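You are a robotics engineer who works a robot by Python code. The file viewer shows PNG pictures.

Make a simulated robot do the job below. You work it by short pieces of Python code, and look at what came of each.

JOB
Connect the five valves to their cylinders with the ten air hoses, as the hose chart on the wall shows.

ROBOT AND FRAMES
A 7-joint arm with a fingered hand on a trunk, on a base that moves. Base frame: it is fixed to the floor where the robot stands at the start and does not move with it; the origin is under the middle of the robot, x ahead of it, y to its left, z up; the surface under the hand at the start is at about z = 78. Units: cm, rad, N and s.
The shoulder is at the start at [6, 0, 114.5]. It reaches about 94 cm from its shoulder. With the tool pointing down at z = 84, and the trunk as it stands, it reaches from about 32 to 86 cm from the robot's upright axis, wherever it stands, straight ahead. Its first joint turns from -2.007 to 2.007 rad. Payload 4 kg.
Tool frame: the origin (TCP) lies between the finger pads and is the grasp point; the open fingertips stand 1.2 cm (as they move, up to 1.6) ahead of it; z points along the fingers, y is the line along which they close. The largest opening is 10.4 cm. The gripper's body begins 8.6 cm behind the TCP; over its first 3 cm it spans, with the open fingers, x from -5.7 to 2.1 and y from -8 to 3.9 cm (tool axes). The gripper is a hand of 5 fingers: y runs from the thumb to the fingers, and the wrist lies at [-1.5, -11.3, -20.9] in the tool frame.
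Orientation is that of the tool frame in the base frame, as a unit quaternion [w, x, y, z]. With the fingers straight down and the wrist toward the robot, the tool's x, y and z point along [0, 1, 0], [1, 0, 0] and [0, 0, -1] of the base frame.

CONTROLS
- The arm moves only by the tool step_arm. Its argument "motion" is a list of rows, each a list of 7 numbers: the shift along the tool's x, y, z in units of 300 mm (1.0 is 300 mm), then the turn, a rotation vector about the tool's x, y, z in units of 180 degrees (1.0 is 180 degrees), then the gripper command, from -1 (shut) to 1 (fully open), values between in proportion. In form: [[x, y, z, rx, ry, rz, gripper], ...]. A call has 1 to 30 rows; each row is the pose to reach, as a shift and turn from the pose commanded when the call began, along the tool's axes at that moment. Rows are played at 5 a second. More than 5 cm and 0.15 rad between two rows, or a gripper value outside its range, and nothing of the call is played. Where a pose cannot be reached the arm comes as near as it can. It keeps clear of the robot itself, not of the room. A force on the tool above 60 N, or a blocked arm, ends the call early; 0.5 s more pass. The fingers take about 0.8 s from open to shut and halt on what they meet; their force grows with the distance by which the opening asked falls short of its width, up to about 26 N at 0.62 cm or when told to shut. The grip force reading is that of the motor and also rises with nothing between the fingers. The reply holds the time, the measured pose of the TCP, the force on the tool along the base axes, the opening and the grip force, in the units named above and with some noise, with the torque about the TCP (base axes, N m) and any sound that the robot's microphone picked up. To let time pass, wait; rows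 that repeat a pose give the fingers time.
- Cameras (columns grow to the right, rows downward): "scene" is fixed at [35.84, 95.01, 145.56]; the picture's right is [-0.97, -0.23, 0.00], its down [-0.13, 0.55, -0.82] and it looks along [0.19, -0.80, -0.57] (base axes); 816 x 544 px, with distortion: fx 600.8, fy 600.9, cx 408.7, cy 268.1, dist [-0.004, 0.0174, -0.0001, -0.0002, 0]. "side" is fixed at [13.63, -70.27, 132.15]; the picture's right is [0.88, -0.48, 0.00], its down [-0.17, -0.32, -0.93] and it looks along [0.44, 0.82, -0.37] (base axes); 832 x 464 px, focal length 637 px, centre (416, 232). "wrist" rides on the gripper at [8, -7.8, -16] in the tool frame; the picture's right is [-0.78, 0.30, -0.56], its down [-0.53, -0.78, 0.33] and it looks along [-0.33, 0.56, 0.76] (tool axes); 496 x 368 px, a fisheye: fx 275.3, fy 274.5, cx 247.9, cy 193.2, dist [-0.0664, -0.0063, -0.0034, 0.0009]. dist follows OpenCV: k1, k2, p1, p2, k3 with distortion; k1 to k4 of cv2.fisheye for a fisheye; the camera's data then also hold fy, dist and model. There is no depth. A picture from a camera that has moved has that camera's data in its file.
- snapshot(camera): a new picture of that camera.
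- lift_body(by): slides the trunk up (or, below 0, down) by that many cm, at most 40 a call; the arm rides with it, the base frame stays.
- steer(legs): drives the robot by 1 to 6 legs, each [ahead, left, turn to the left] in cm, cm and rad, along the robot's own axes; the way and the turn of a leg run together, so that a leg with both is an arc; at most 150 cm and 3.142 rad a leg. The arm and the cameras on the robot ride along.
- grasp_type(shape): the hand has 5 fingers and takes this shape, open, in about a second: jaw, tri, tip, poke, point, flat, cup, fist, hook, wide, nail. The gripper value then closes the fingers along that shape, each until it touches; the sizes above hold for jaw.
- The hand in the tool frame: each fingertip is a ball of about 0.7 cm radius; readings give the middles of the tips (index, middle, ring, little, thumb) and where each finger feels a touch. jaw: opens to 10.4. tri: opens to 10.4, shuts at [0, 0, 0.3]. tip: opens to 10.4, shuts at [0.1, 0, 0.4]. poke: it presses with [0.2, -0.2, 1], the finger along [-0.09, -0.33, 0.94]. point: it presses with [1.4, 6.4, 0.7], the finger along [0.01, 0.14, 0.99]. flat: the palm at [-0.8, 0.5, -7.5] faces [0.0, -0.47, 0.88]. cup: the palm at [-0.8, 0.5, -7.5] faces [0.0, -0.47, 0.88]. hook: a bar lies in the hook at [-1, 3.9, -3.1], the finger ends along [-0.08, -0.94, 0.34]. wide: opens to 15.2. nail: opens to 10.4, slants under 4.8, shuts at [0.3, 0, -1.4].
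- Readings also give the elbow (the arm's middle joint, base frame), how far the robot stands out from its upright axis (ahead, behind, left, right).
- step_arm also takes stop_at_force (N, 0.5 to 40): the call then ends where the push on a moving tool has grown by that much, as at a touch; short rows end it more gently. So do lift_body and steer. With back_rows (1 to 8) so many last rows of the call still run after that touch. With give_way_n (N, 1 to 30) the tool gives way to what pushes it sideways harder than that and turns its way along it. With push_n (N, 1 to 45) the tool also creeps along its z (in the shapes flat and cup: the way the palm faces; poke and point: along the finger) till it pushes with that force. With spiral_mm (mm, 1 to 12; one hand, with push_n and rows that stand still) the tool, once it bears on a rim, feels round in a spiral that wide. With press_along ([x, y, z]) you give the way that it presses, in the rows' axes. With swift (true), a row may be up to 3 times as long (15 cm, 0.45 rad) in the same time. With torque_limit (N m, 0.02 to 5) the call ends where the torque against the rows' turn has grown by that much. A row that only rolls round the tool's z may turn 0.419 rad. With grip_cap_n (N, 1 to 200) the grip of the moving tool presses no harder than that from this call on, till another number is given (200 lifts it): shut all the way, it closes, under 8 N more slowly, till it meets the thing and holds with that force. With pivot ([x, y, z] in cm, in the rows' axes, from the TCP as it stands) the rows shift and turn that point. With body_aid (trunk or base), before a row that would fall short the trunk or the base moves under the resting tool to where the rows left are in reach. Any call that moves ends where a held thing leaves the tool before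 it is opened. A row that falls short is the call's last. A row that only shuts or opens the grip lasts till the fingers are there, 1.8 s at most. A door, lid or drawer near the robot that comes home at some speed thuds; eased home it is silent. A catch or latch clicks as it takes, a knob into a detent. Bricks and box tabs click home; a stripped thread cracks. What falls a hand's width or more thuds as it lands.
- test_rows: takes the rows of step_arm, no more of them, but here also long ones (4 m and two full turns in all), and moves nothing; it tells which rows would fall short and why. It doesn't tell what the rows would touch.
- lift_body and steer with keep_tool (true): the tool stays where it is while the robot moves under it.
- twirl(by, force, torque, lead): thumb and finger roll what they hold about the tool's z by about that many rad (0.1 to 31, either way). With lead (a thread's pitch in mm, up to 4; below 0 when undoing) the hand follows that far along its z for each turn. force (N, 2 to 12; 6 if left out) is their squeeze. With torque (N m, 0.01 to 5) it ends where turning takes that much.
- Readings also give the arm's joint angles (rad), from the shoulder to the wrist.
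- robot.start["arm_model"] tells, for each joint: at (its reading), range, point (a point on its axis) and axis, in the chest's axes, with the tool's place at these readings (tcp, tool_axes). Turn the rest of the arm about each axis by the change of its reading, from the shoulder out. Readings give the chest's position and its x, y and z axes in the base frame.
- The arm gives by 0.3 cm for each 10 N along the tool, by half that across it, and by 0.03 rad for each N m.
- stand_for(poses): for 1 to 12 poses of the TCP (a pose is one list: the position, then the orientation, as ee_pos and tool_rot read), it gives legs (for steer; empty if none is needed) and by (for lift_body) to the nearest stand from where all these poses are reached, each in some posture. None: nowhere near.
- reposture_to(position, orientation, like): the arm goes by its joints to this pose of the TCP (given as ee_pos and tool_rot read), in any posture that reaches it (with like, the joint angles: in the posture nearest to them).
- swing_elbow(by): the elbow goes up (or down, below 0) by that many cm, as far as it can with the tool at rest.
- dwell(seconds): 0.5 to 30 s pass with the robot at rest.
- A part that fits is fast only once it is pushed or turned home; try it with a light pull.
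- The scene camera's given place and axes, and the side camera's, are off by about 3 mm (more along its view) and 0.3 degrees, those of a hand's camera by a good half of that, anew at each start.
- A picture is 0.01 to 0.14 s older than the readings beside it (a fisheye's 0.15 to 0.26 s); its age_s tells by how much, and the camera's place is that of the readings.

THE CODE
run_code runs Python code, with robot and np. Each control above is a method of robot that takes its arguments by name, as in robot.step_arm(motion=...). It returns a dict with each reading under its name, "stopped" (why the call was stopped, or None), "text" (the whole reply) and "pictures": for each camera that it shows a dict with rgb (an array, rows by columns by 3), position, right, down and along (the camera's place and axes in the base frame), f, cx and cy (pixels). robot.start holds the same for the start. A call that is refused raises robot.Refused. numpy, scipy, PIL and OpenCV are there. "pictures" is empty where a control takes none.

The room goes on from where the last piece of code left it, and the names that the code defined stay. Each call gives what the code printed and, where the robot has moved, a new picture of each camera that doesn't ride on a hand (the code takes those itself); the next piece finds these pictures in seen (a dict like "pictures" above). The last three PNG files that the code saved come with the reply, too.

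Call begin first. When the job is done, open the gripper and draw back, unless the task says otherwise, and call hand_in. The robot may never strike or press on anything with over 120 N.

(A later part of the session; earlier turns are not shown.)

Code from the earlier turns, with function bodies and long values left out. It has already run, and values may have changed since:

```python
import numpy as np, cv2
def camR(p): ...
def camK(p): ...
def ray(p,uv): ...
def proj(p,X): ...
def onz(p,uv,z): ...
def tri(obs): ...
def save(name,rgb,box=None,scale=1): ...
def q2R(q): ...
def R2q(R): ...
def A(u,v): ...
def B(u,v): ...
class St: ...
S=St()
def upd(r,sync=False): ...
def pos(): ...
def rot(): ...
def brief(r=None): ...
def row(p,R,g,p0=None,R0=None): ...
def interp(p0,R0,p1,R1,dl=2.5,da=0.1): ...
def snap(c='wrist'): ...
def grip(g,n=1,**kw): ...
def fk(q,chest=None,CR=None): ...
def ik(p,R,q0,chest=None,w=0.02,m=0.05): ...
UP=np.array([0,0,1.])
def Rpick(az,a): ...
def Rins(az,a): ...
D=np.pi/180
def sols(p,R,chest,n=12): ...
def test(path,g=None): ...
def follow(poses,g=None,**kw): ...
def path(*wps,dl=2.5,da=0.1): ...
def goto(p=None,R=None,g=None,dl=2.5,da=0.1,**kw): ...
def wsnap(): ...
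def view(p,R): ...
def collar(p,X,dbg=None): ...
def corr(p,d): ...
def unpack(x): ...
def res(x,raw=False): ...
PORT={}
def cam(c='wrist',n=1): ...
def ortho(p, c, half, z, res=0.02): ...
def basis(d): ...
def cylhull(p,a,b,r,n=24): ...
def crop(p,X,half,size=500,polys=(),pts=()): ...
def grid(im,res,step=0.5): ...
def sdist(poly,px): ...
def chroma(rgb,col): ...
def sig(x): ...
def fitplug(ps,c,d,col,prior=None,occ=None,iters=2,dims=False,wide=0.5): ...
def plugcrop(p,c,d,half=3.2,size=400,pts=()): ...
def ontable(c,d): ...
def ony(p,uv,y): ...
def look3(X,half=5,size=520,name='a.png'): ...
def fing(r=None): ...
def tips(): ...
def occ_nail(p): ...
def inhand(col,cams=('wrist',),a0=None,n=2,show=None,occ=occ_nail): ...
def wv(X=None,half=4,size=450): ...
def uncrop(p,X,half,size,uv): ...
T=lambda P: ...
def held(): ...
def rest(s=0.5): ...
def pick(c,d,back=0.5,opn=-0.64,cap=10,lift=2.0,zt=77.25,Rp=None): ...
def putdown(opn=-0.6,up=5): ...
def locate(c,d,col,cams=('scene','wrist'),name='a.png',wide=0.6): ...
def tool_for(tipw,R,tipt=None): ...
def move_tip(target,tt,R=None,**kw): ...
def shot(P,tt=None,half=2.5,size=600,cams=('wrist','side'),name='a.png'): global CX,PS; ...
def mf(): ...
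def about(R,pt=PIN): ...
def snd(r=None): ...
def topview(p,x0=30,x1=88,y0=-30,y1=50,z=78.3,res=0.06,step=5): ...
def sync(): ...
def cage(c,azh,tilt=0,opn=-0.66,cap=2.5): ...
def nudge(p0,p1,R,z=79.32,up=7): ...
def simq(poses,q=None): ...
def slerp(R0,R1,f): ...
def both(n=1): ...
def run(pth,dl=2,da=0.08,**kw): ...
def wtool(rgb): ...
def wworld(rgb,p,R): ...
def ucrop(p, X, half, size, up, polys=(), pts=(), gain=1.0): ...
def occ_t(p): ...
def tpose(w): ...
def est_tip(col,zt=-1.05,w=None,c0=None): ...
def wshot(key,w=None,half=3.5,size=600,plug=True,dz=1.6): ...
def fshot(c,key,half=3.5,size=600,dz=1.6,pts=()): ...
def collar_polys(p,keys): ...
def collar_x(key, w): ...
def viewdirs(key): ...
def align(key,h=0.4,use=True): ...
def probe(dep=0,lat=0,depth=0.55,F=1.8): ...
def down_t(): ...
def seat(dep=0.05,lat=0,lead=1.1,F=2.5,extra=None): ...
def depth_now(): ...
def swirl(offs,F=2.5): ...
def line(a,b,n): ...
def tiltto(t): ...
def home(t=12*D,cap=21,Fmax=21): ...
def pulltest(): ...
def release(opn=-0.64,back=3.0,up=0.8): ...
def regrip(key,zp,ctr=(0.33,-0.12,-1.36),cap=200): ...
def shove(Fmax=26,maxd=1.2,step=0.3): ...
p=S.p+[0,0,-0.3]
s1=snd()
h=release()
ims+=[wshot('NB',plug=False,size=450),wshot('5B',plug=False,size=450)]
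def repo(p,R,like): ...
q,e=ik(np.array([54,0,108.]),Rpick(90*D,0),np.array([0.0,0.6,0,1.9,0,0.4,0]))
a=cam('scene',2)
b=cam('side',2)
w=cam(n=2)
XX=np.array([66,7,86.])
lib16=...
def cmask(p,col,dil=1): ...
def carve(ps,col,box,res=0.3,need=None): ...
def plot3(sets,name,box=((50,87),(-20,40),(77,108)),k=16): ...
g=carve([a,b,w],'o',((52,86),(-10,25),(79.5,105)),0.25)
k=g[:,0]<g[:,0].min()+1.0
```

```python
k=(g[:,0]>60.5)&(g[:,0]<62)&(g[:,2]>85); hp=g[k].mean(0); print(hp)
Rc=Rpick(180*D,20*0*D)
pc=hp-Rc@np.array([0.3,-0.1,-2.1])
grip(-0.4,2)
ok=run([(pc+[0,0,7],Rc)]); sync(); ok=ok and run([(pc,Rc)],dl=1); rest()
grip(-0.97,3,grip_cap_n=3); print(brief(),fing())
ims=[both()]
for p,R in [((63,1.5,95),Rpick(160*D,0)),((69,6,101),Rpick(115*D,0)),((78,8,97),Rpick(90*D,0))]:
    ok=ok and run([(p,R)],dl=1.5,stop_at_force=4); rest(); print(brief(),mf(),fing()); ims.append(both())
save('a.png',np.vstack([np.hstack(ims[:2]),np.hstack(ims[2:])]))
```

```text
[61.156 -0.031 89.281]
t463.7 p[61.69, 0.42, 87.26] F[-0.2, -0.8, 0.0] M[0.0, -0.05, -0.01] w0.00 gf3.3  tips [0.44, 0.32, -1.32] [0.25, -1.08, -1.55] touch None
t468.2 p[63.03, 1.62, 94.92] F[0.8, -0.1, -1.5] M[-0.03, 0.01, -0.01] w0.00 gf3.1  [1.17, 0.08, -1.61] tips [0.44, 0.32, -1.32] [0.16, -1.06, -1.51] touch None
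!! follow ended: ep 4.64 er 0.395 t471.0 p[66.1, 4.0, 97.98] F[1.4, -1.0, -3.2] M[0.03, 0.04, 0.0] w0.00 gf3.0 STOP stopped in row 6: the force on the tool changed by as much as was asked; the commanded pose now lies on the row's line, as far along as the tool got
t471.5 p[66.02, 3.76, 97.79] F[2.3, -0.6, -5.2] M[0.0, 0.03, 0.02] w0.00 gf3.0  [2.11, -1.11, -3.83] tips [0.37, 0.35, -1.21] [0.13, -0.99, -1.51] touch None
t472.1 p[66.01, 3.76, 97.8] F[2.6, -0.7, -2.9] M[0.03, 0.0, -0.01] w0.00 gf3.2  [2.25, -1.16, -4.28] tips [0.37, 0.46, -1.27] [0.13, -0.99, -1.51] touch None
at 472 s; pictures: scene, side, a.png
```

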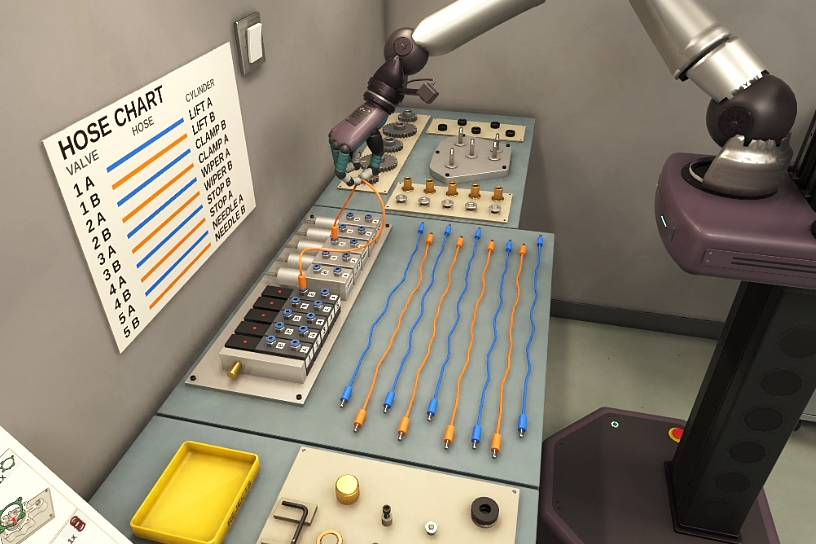

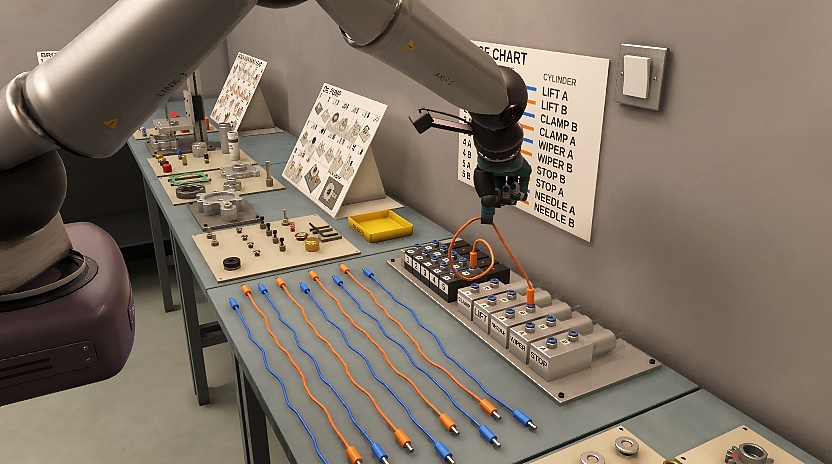

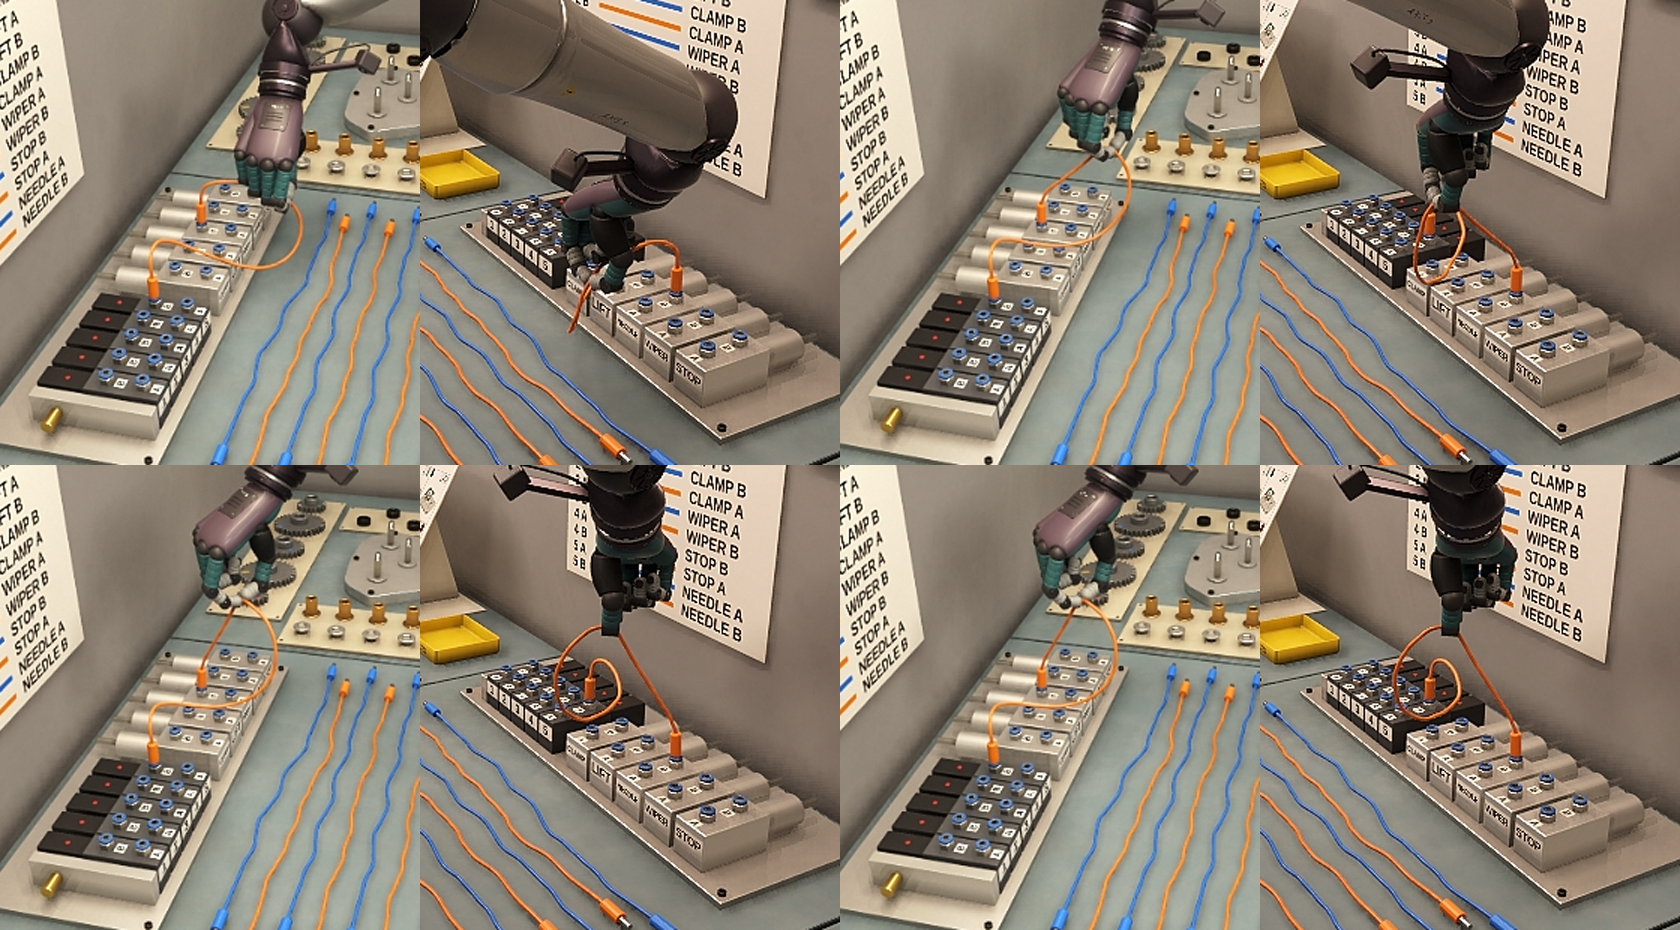

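```python
ims=[]
for p,R in [((69,3.2,96.5),Rpick(125*D,0)),((73,4,96.5),Rpick(90*D,0)),((77.5,5.5,94),Rpick(55*D,0)),((79,6,90),Rpick(55*D,0))]:
    ok=run([(p,R)],dl=1.5,stop_at_force=5); rest(); print(brief(),mf(),fing()); ims.append(both())
    if not ok: break
while len(ims)<4: ims.append(ims[-1]*0)
save('a.png',np.vstack([np.hstack(ims[:2]),np.hstack(ims[2:])]))
```

```text
t474.4 p[68.99, 2.98, 96.5] F[0.1, 0.5, 0.4] M[0.02, 0.0, 0.0] w0.00 gf2.8  [-0.25, 0.03, 0.17] tips [0.4, 0.45, -1.21] [0.13, -0.99, -1.51] touch None
t477.9 p[73.0, 3.67, 96.27] F[-0.9, -0.5, 0.1] M[-0.03, -0.03, -0.01] w0.00 gf3.1  [-0.61, -0.09, 0.51] tips [0.4, 0.45, -1.21] [0.13, -0.99, -1.51] touch None
t481.2 p[77.5, 5.24, 93.93] F[-0.4, 0.3, -0.2] M[-0.03, 0.01, 0.01] w0.00 gf3.2  [-0.2, 0.18, 0.19] tips [0.4, 0.45, -1.21] [0.13, -0.99, -1.51] touch None
t484.6 p[78.95, 5.72, 89.91] F[0.4, 0.5, -0.3] M[-0.01, -0.02, -0.04] w0.00 gf3.1  [0.29, 0.27, -0.34] tips [0.4, 0.45, -1.21] [0.28, -0.96, -1.7] touch None
at 485 s; pictures: scene, side, a.png
```

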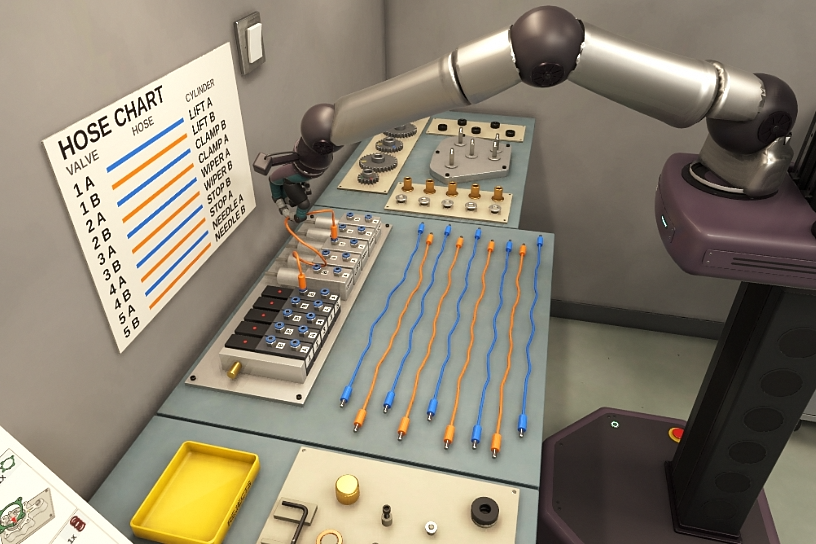

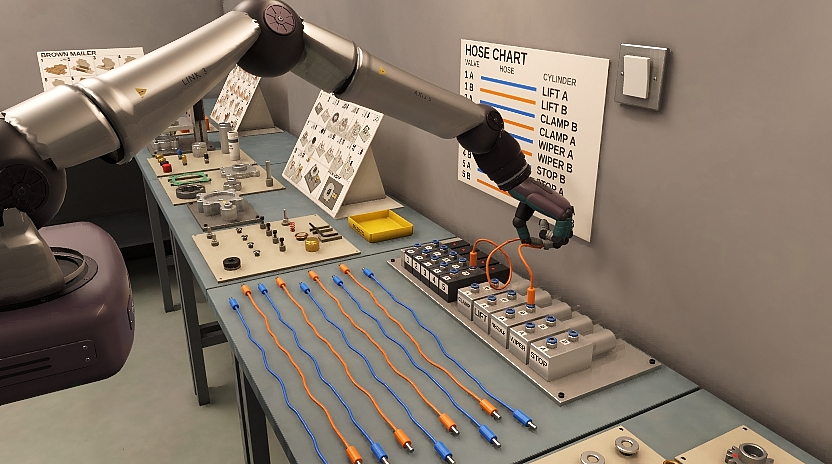

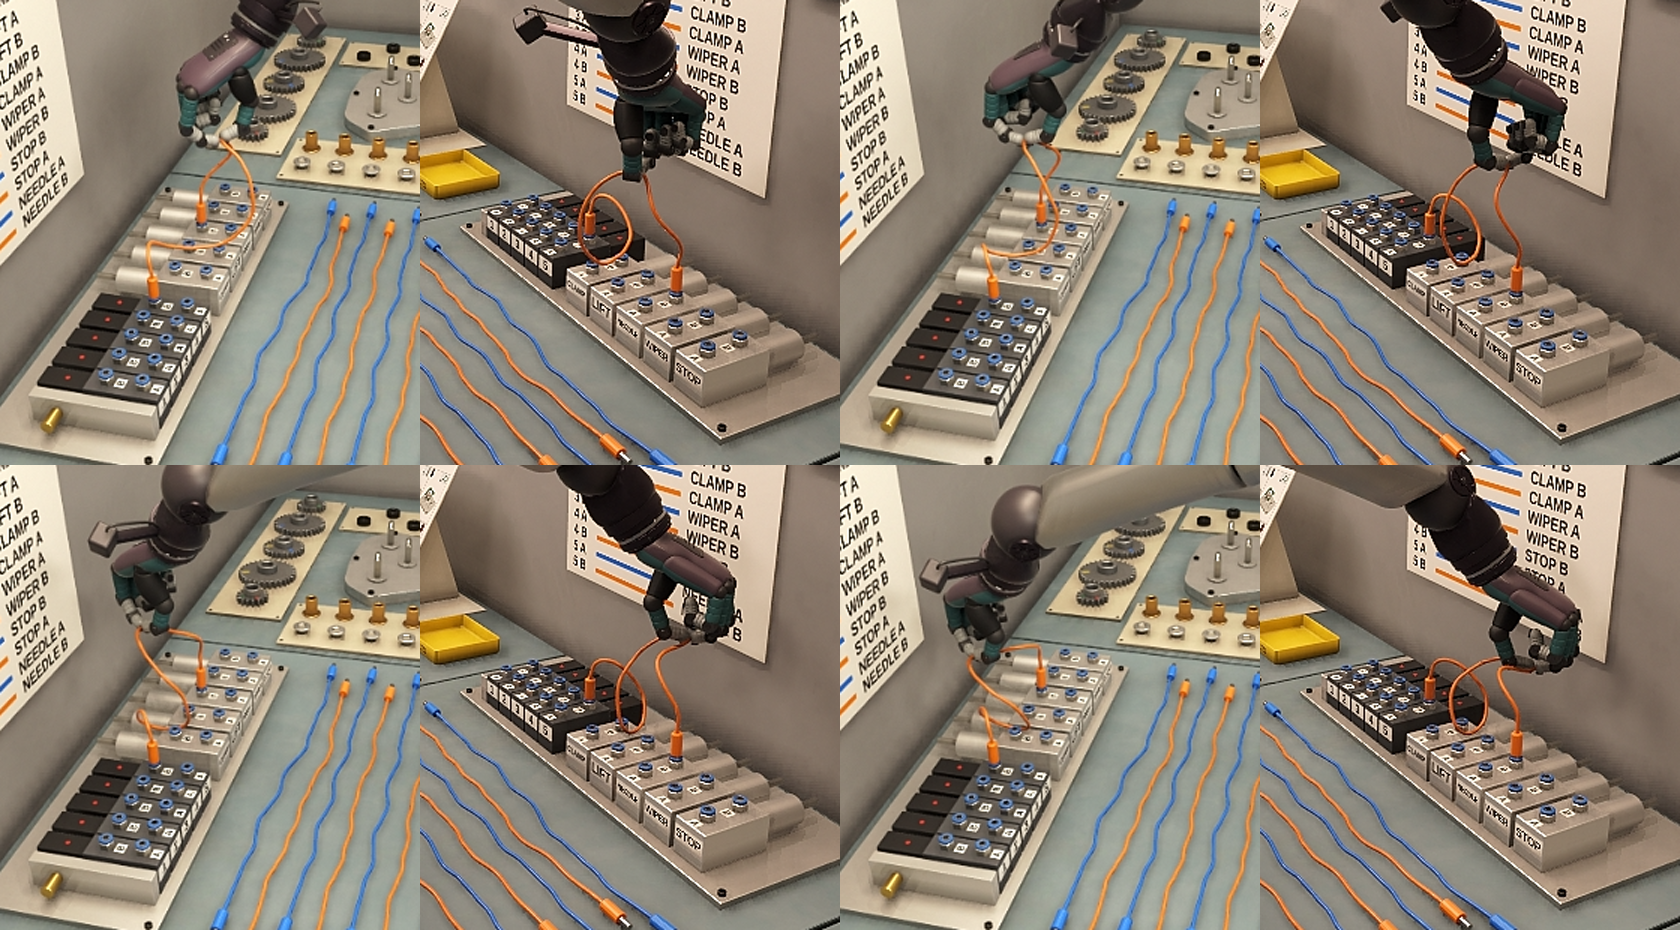

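```python
grip(-0.6,3); goto(S.p+[-0.5,0,7],dl=1,stop_at_force=4); rest(1); i1=both()
run([((56,0,102),Rpick(90*D,0))]); rest(1)
a=cam('scene',2);b=cam('side',2);w=cam(n=2)
save('a.png',np.hstack([crop(p,[72,8,86],16,600) for p in (a,b,w)]))
g=carve([a,b,w],'o',((52,86),(-10,25),(79.5,105)),0.25); plot3([(g,'o')],'b.png',((52,87),(-12,26),(77,100)));
```

```text
at 494 s; pictures: scene, side, a.png, b.png
```

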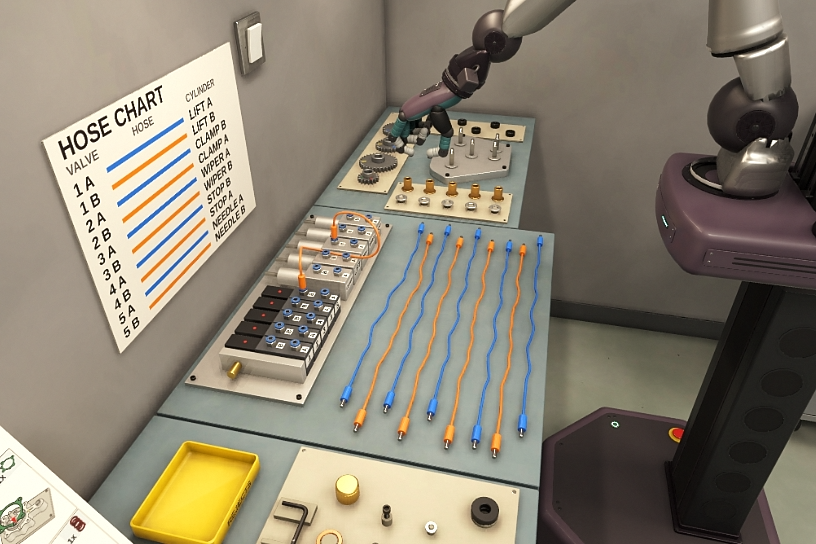

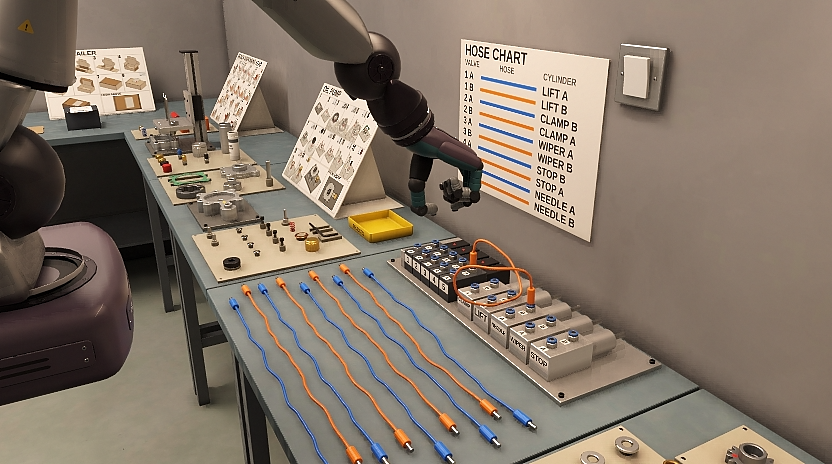

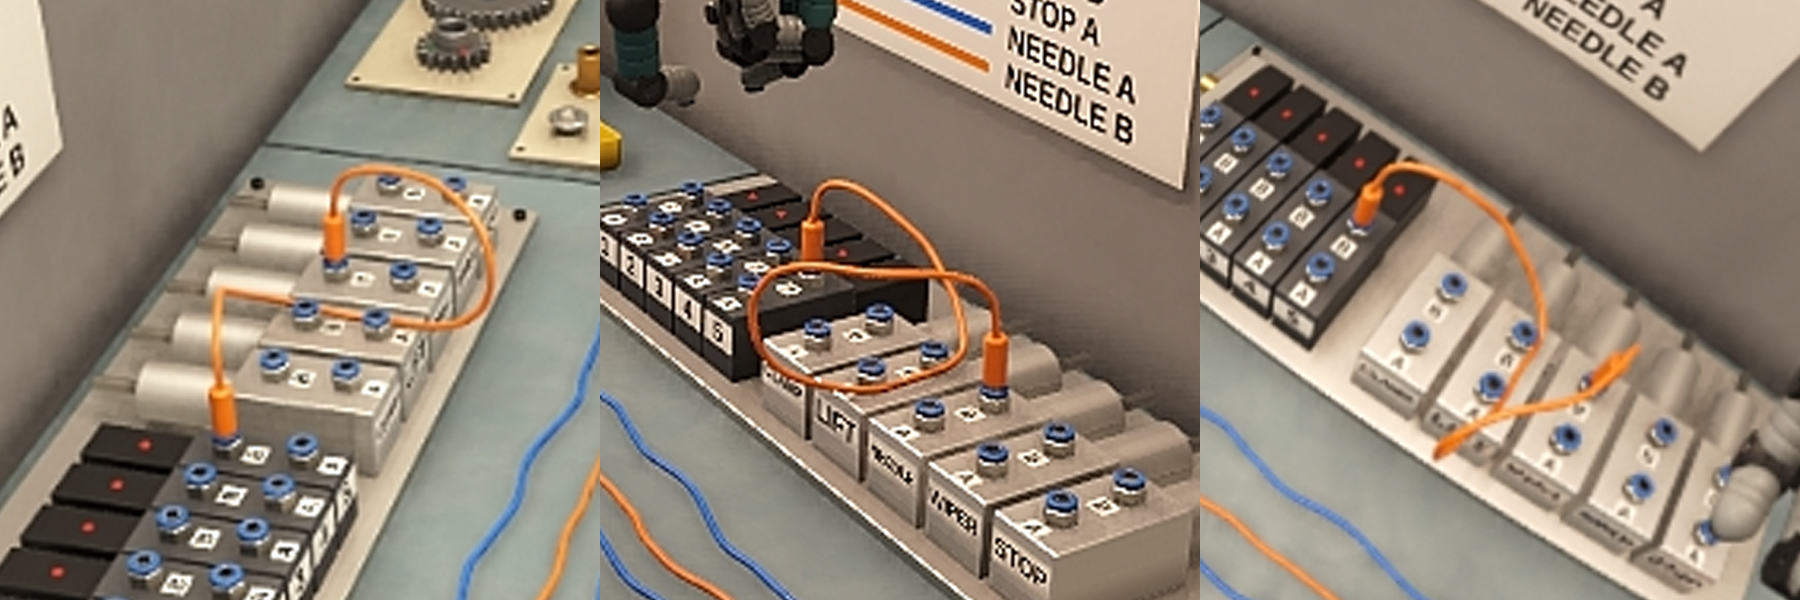

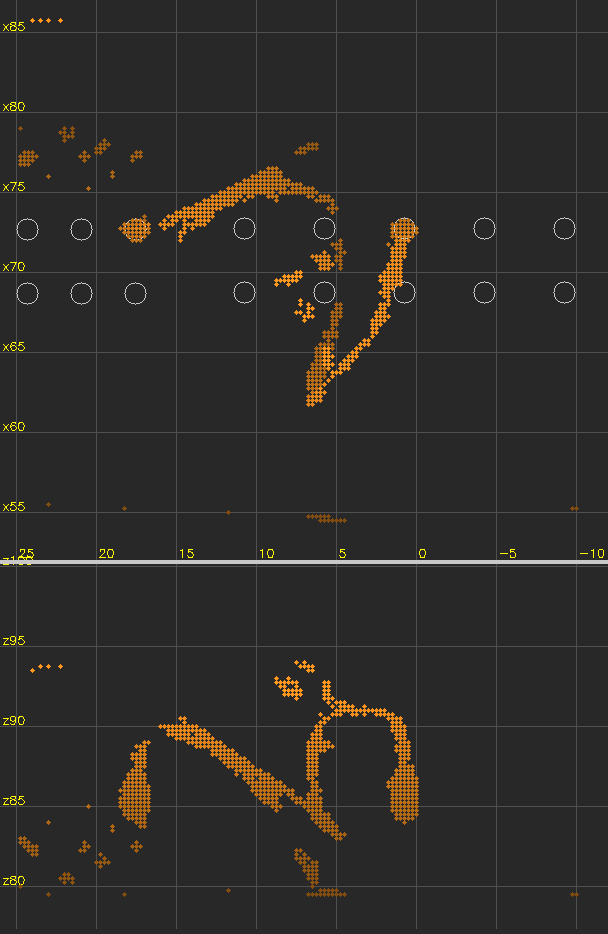

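```python
k=(g[:,0]>65.5)&(g[:,0]<67.5)&(g[:,2]>89.5)&(g[:,2]<92)&(g[:,1]<4); hp=g[k].mean(0); print(hp)
upd(robot.grasp_type(shape='jaw')); S.g=1; grip(-0.45,3,grip_cap_n=3)
Rc=Rpick(152*D,0); pc=hp-Rc@np.array([-0.3,0,-2.8])
ok=run([(pc+[0,0,8],Rc)]); sync(); ok=ok and run([(pc,Rc)],dl=1); rest()
grip(-0.96,3); print(brief(),S.r['fingertips'],S.r.get('touch'))
ims=[both()]
for p,R in [((66,6,95),Rpick(140*D,0)),((68,8,101),Rpick(115*D,0)),((72,9,104.5),Rpick(90*D,0))]:
    ok=ok and run([(p,R)],dl=1.5,stop_at_force=3); rest(); print(brief(),mf(),S.r.get('touch')); ims.append(both())
save('a.png',np.vstack([np.hstack(ims[:2]),np.hstack(ims[2:])]))
```

```text
[66.714  2.476 90.94 ]
t506.0 p[66.37, 2.77, 88.06] F[-0.4, -0.1, -0.7] M[0.02, 0.01, 0.01] w0.10 gf0.1  [[0.62, 0.81, 0.42], [-1.09, 0.8, 0.49], [-2.73, 0.88, 0.01], [-4.23, 1.08, -1.25], [-0.02, -0.9, 0.31]] None
t510.1 p[65.97, 6.12, 95.03] F[0.0, 0.3, -0.7] M[-0.01, 0.01, -0.01] w0.10 gf0.0  [0.13, -0.21, -0.33] None
t513.7 p[67.99, 8.29, 101.18] F[0.1, 0.7, -0.5] M[-0.01, 0.03, -0.01] w0.09 gf0.1  [-0.1, 0.16, 0.06] None
t517.1 p[71.87, 9.18, 104.7] F[-0.2, 0.9, -0.3] M[0.03, -0.02, -0.02] w0.09 gf0.1  [0.06, 0.1, -0.02] None
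at 517 s; pictures: scene, side, a.png
```

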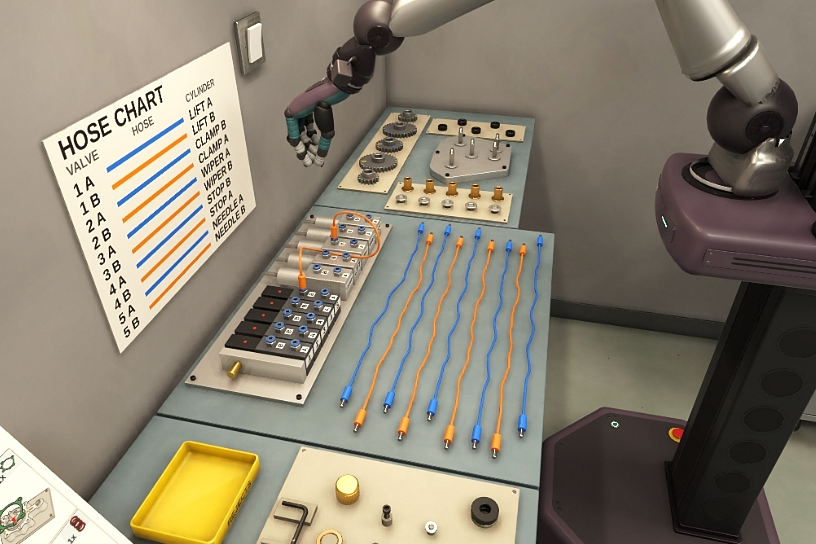

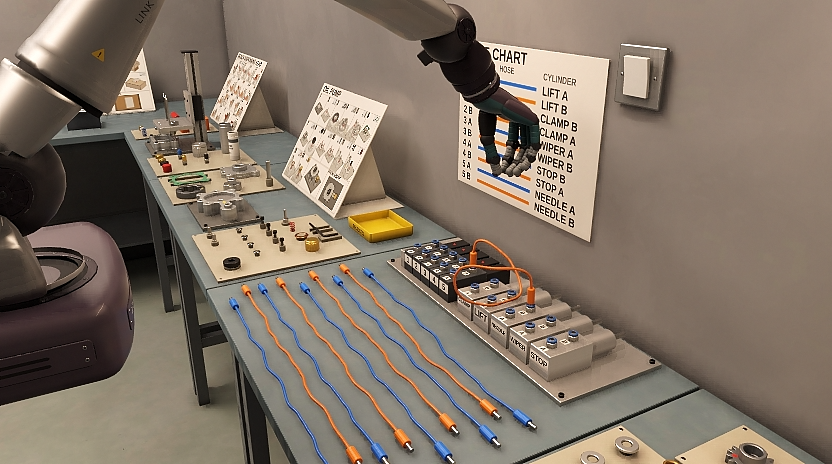

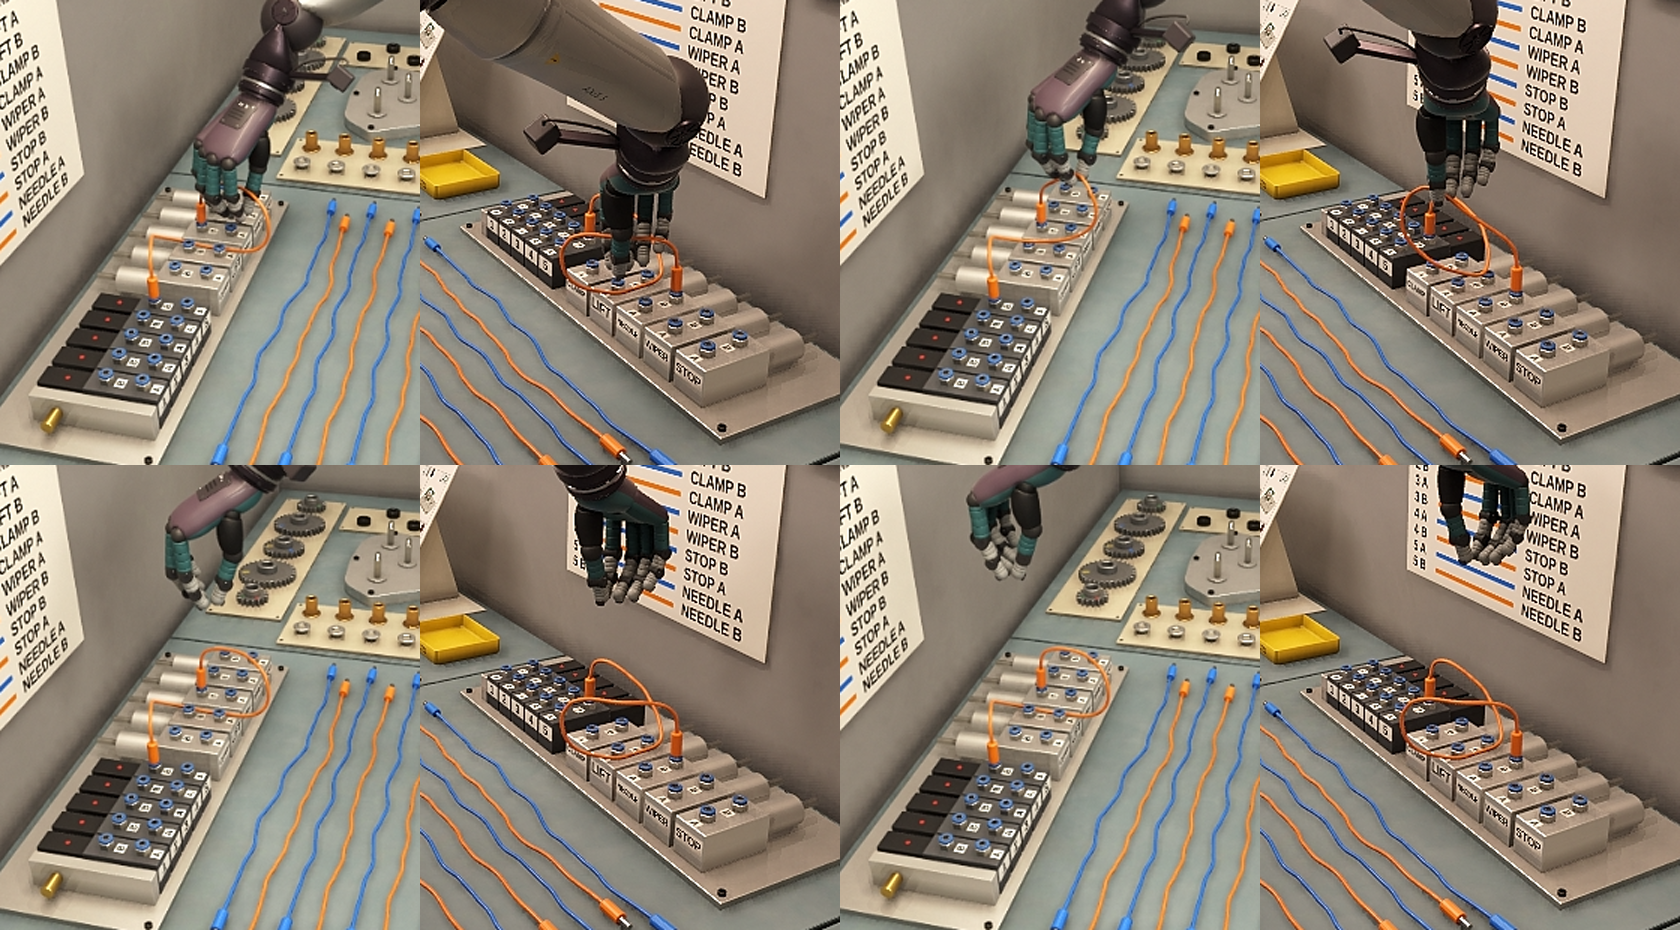

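```python
grip(-0.45,3)
ok=run([(pc+[0,0,10],Rc)]); sync(); ok=ok and run([(pc,Rc)],dl=1); rest()
grip(-1,4,grip_cap_n=8); print(brief(),S.r['fingertips'],S.r.get('touch'))
ims=[]
for p,R in [((66,6,95),Rpick(140*D,0)),((67,8,99),Rpick(125*D,0)),((69,9,102.5),Rpick(105*D,0)),((72,9,105),Rpick(90*D,0))]:
    ok=ok and run([(p,R)],dl=1.5,stop_at_force=3); rest(); print(brief(),mf(),S.r.get('touch')); ims.append(both())
save('a.png',np.vstack([np.hstack(ims[:2]),np.hstack(ims[2:])]))
```

```text
t528.8 p[66.42, 2.52, 88.2] F[0.8, 0.3, -0.6] M[0.04, 0.01, 0.0] w0.00 gf7.5  [[0.69, 0.2, 0.5], [-1.09, 0.01, 0.39], [-2.74, 0.03, 0.02], [-4.34, 0.14, -1.23], [-0.08, -0.46, 0.27]] None
t532.9 p[66.04, 5.96, 94.86] F[0.7, -1.0, -1.8] M[0.02, 0.02, -0.04] w0.00 gf7.9  [-0.08, -0.39, -0.52] None
!! follow ended: ep 2.47 er 0.144 t534.7 p[66.42, 6.83, 96.9] F[0.6, -0.4, -1.1] M[0.01, -0.01, 0.0] w0.00 gf7.9 STOP stopped in row 3: the force on the tool changed by as much as was asked; the commanded pose now lies on the row's line, as far along as the tool got
t535.2 p[66.45, 6.83, 96.87] F[1.0, -0.2, -1.1] M[0.01, -0.04, -0.02] w0.00 gf8.3  [0.56, -0.61, -0.73] None
t535.8 p[66.45, 6.83, 96.87] F[0.3, -0.1, -0.2] M[0.0, 0.0, -0.01] w0.00 gf8.3  [-0.02, -0.63, -0.93] None
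t536.3 p[66.45, 6.82, 96.87] F[0.9, -1.1, 0.1] M[0.02, -0.01, 0.0] w0.00 gf8.4  [0.74, -0.63, -0.71] None
at 536 s; pictures: scene, side, a.png
```

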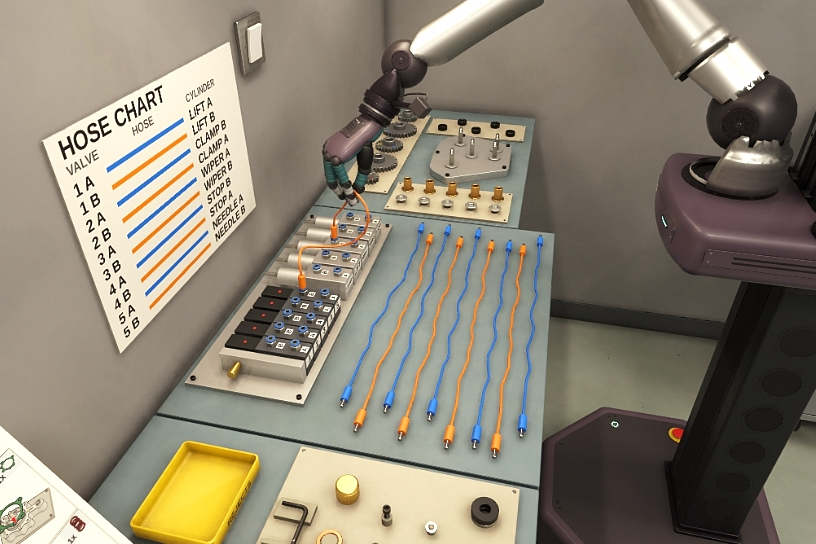

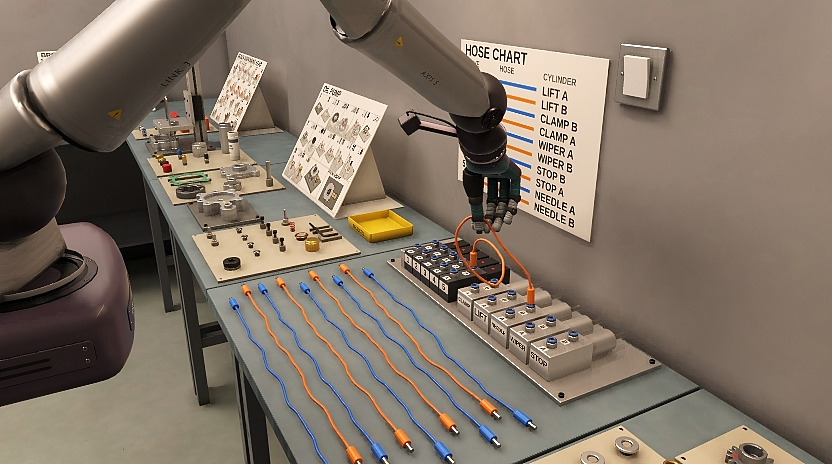

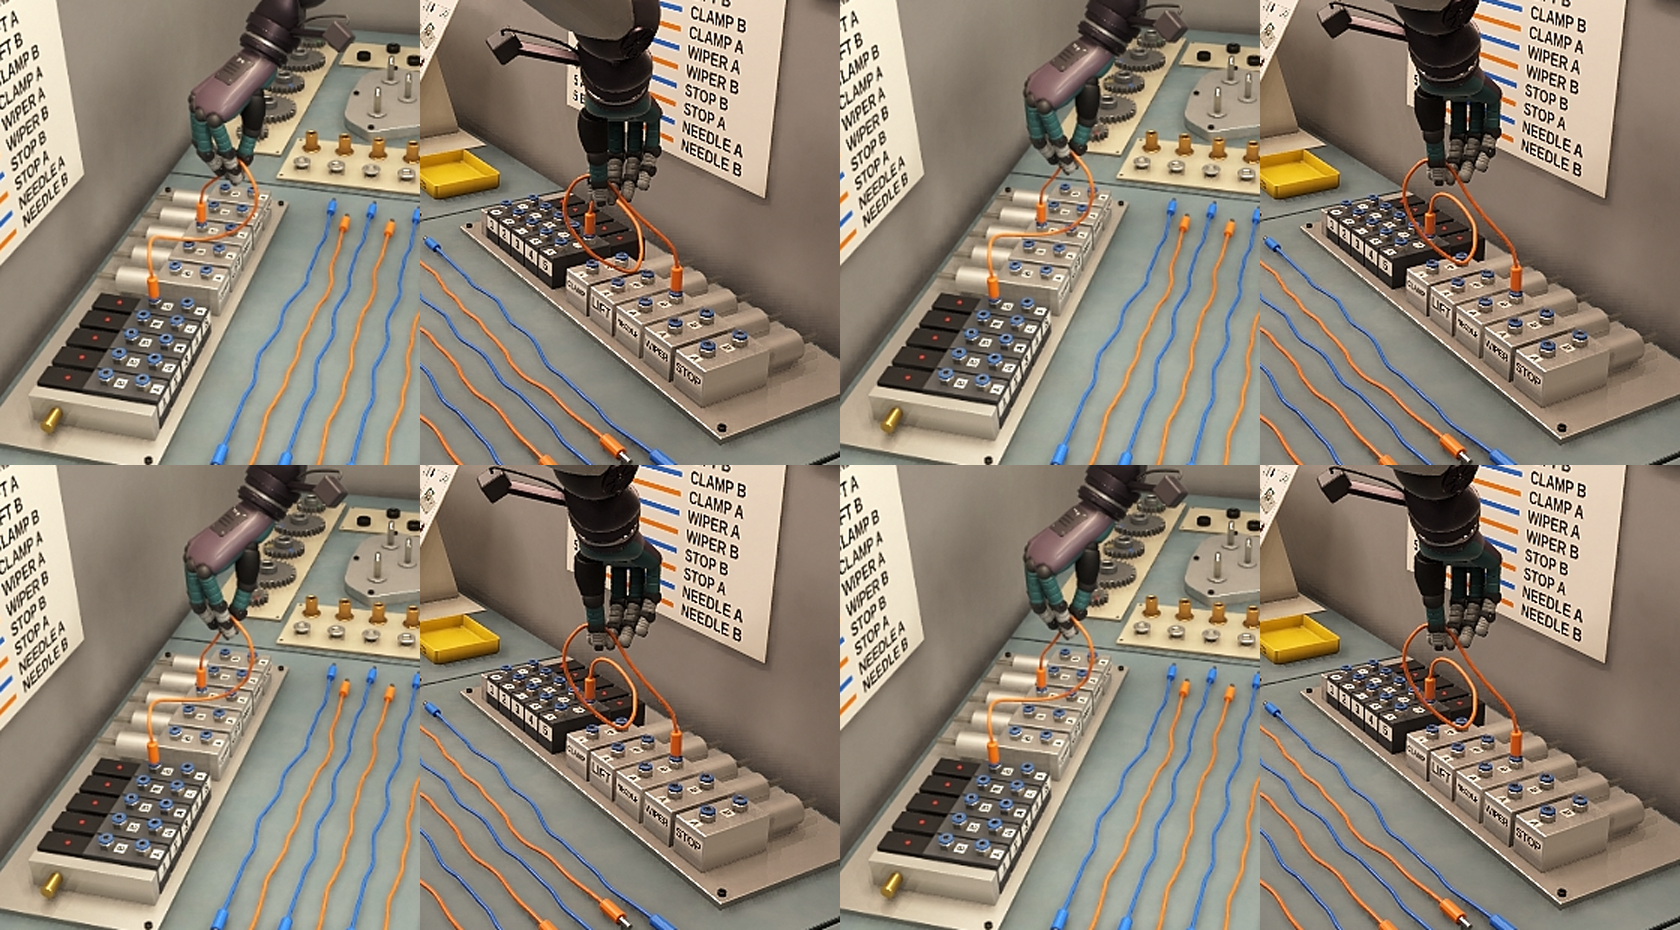

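```python
ims=[]
for p,R in [((67,7.5,98),Rpick(125*D,35*D)),((68,8.5,101.5),Rpick(115*D,40*D)),((70,9,104.5),Rpick(100*D,35*D)),((73,9,105.5),Rpick(90*D,15*D))]:
    ok=run([(p,R)],dl=1.5,stop_at_force=5); rest(); print(brief(),mf(),S.r.get('touch')); ims.append(both())
    if not ok: break
while len(ims)<4: ims.append(ims[-1]*0)
save('a.png',np.vstack([np.hstack(ims[:2]),np.hstack(ims[2:])]))
```

```text
t538.9 p[67.11, 7.44, 97.82] F[3.0, -3.0, -5.0] M[0.03, -0.01, 0.03] w0.00 gf8.8  [2.39, -2.61, -4.65] None
!! follow ended: ep 3.12 er 0.130 t540.3 p[67.26, 7.69, 98.58] F[1.8, -2.0, -3.9] M[-0.02, -0.04, 0.03] w0.00 gf8.0 STOP stopped in row 2: the force on the tool changed by as much as was asked; the commanded pose now lies on the row's line, as far along as the tool got
t540.8 p[67.14, 7.67, 98.62] F[2.4, -2.1, -4.1] M[0.02, -0.04, 0.01] w0.00 gf8.1  [1.8, -1.96, -3.78] None
at 541 s; pictures: scene, side, a.png
```

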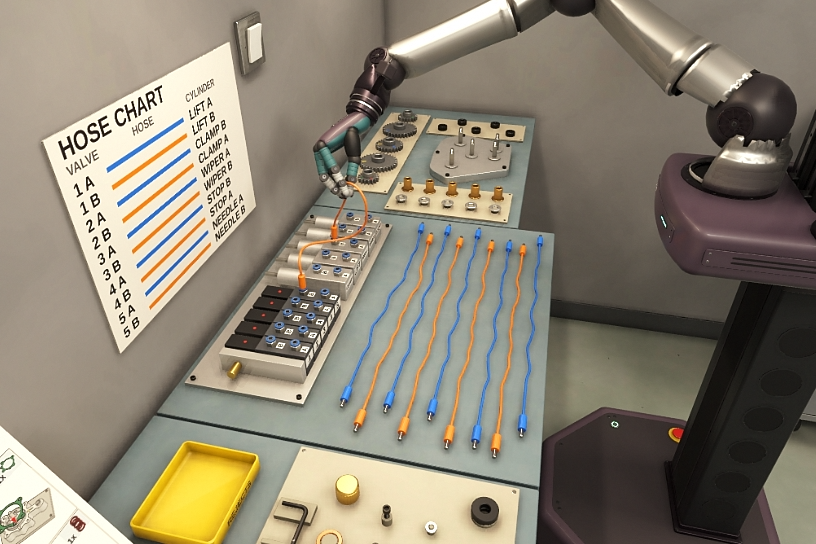

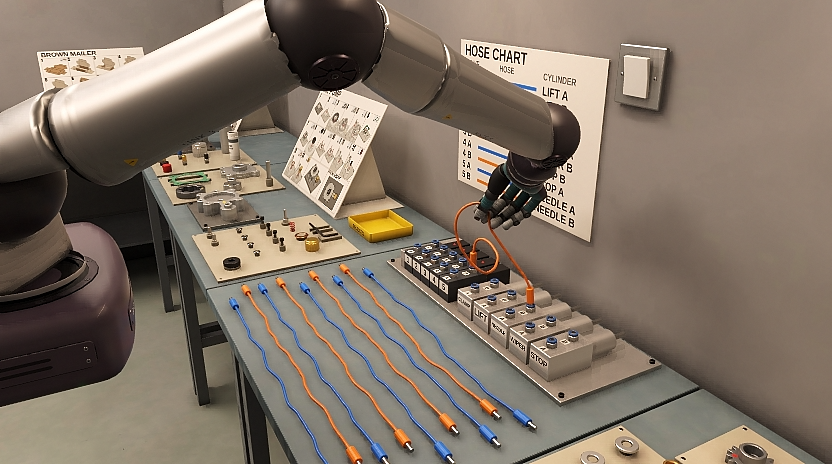

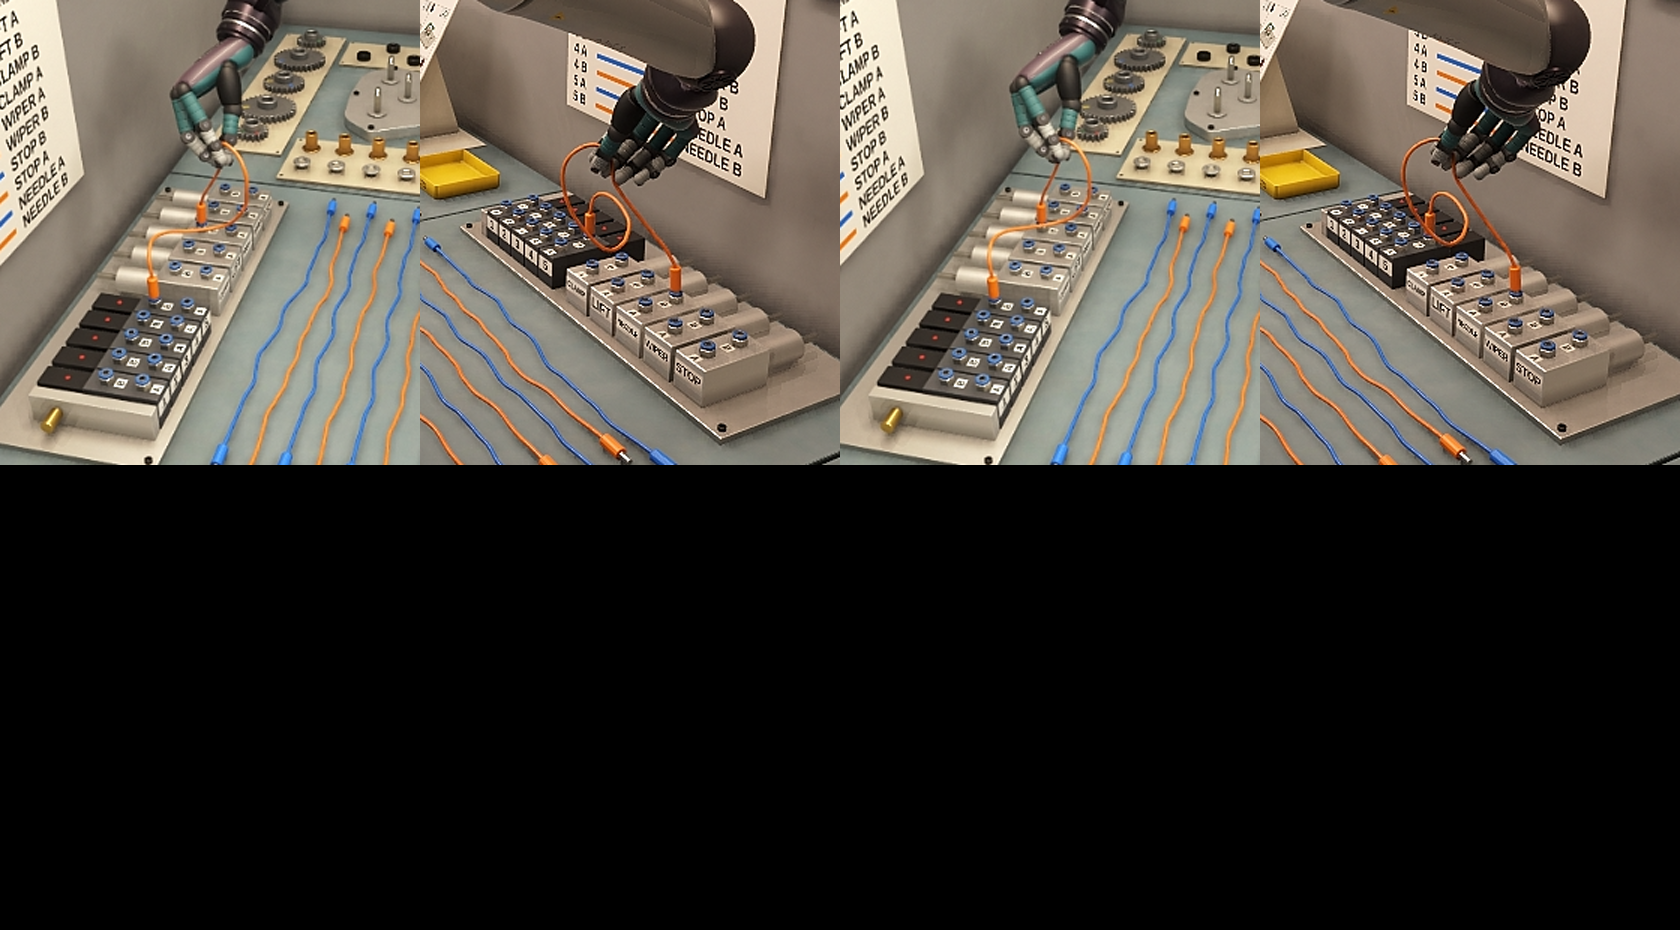

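```python
ims=[]
for pth in [[((70,5,98),Rpick(110*D,15*D)),((76,-2,99),Rpick(90*D,0))],[((79.5,-9,94),Rpick(80*D,0))],[((80.5,-9,87.5),Rpick(80*D,0))],[((80.5,3,86.5),Rpick(80*D,0))]]:
    ok=run(pth,dl=1.5,stop_at_force=9 if not ims else 5); rest(); print(brief(),mf(),S.r.get('touch')); ims.append(both())
    if not ok: break
while len(ims)<4: ims.append(ims[-1]*0)
save('a.png',np.vstack([np.hstack(ims[:2]),np.hstack(ims[2:])]))
```

```text
t547.1 p[75.97, -1.75, 98.97] F[-1.7, 2.3, -5.4] M[0.14, -0.06, -0.06] w0.00 gf8.5  [-1.11, 1.88, -5.75] None
!! follow ended: ep 0.73 er 0.004 t551.6 p[79.06, -8.43, 94.14] F[-1.9, 3.6, -2.5] M[0.02, -0.07, -0.05] w0.00 gf8.4 STOP stopped in row 7: the force on the tool changed by as much as was asked; the commanded pose now lies on the row's line, as far along as the tool got
t552.1 p[79.06, -8.43, 94.16] F[-2.0, 4.3, -2.4] M[0.08, -0.01, -0.04] w0.00 gf8.2  [-1.76, 4.27, -2.65] None
at 552 s; pictures: scene, side, a.png
```

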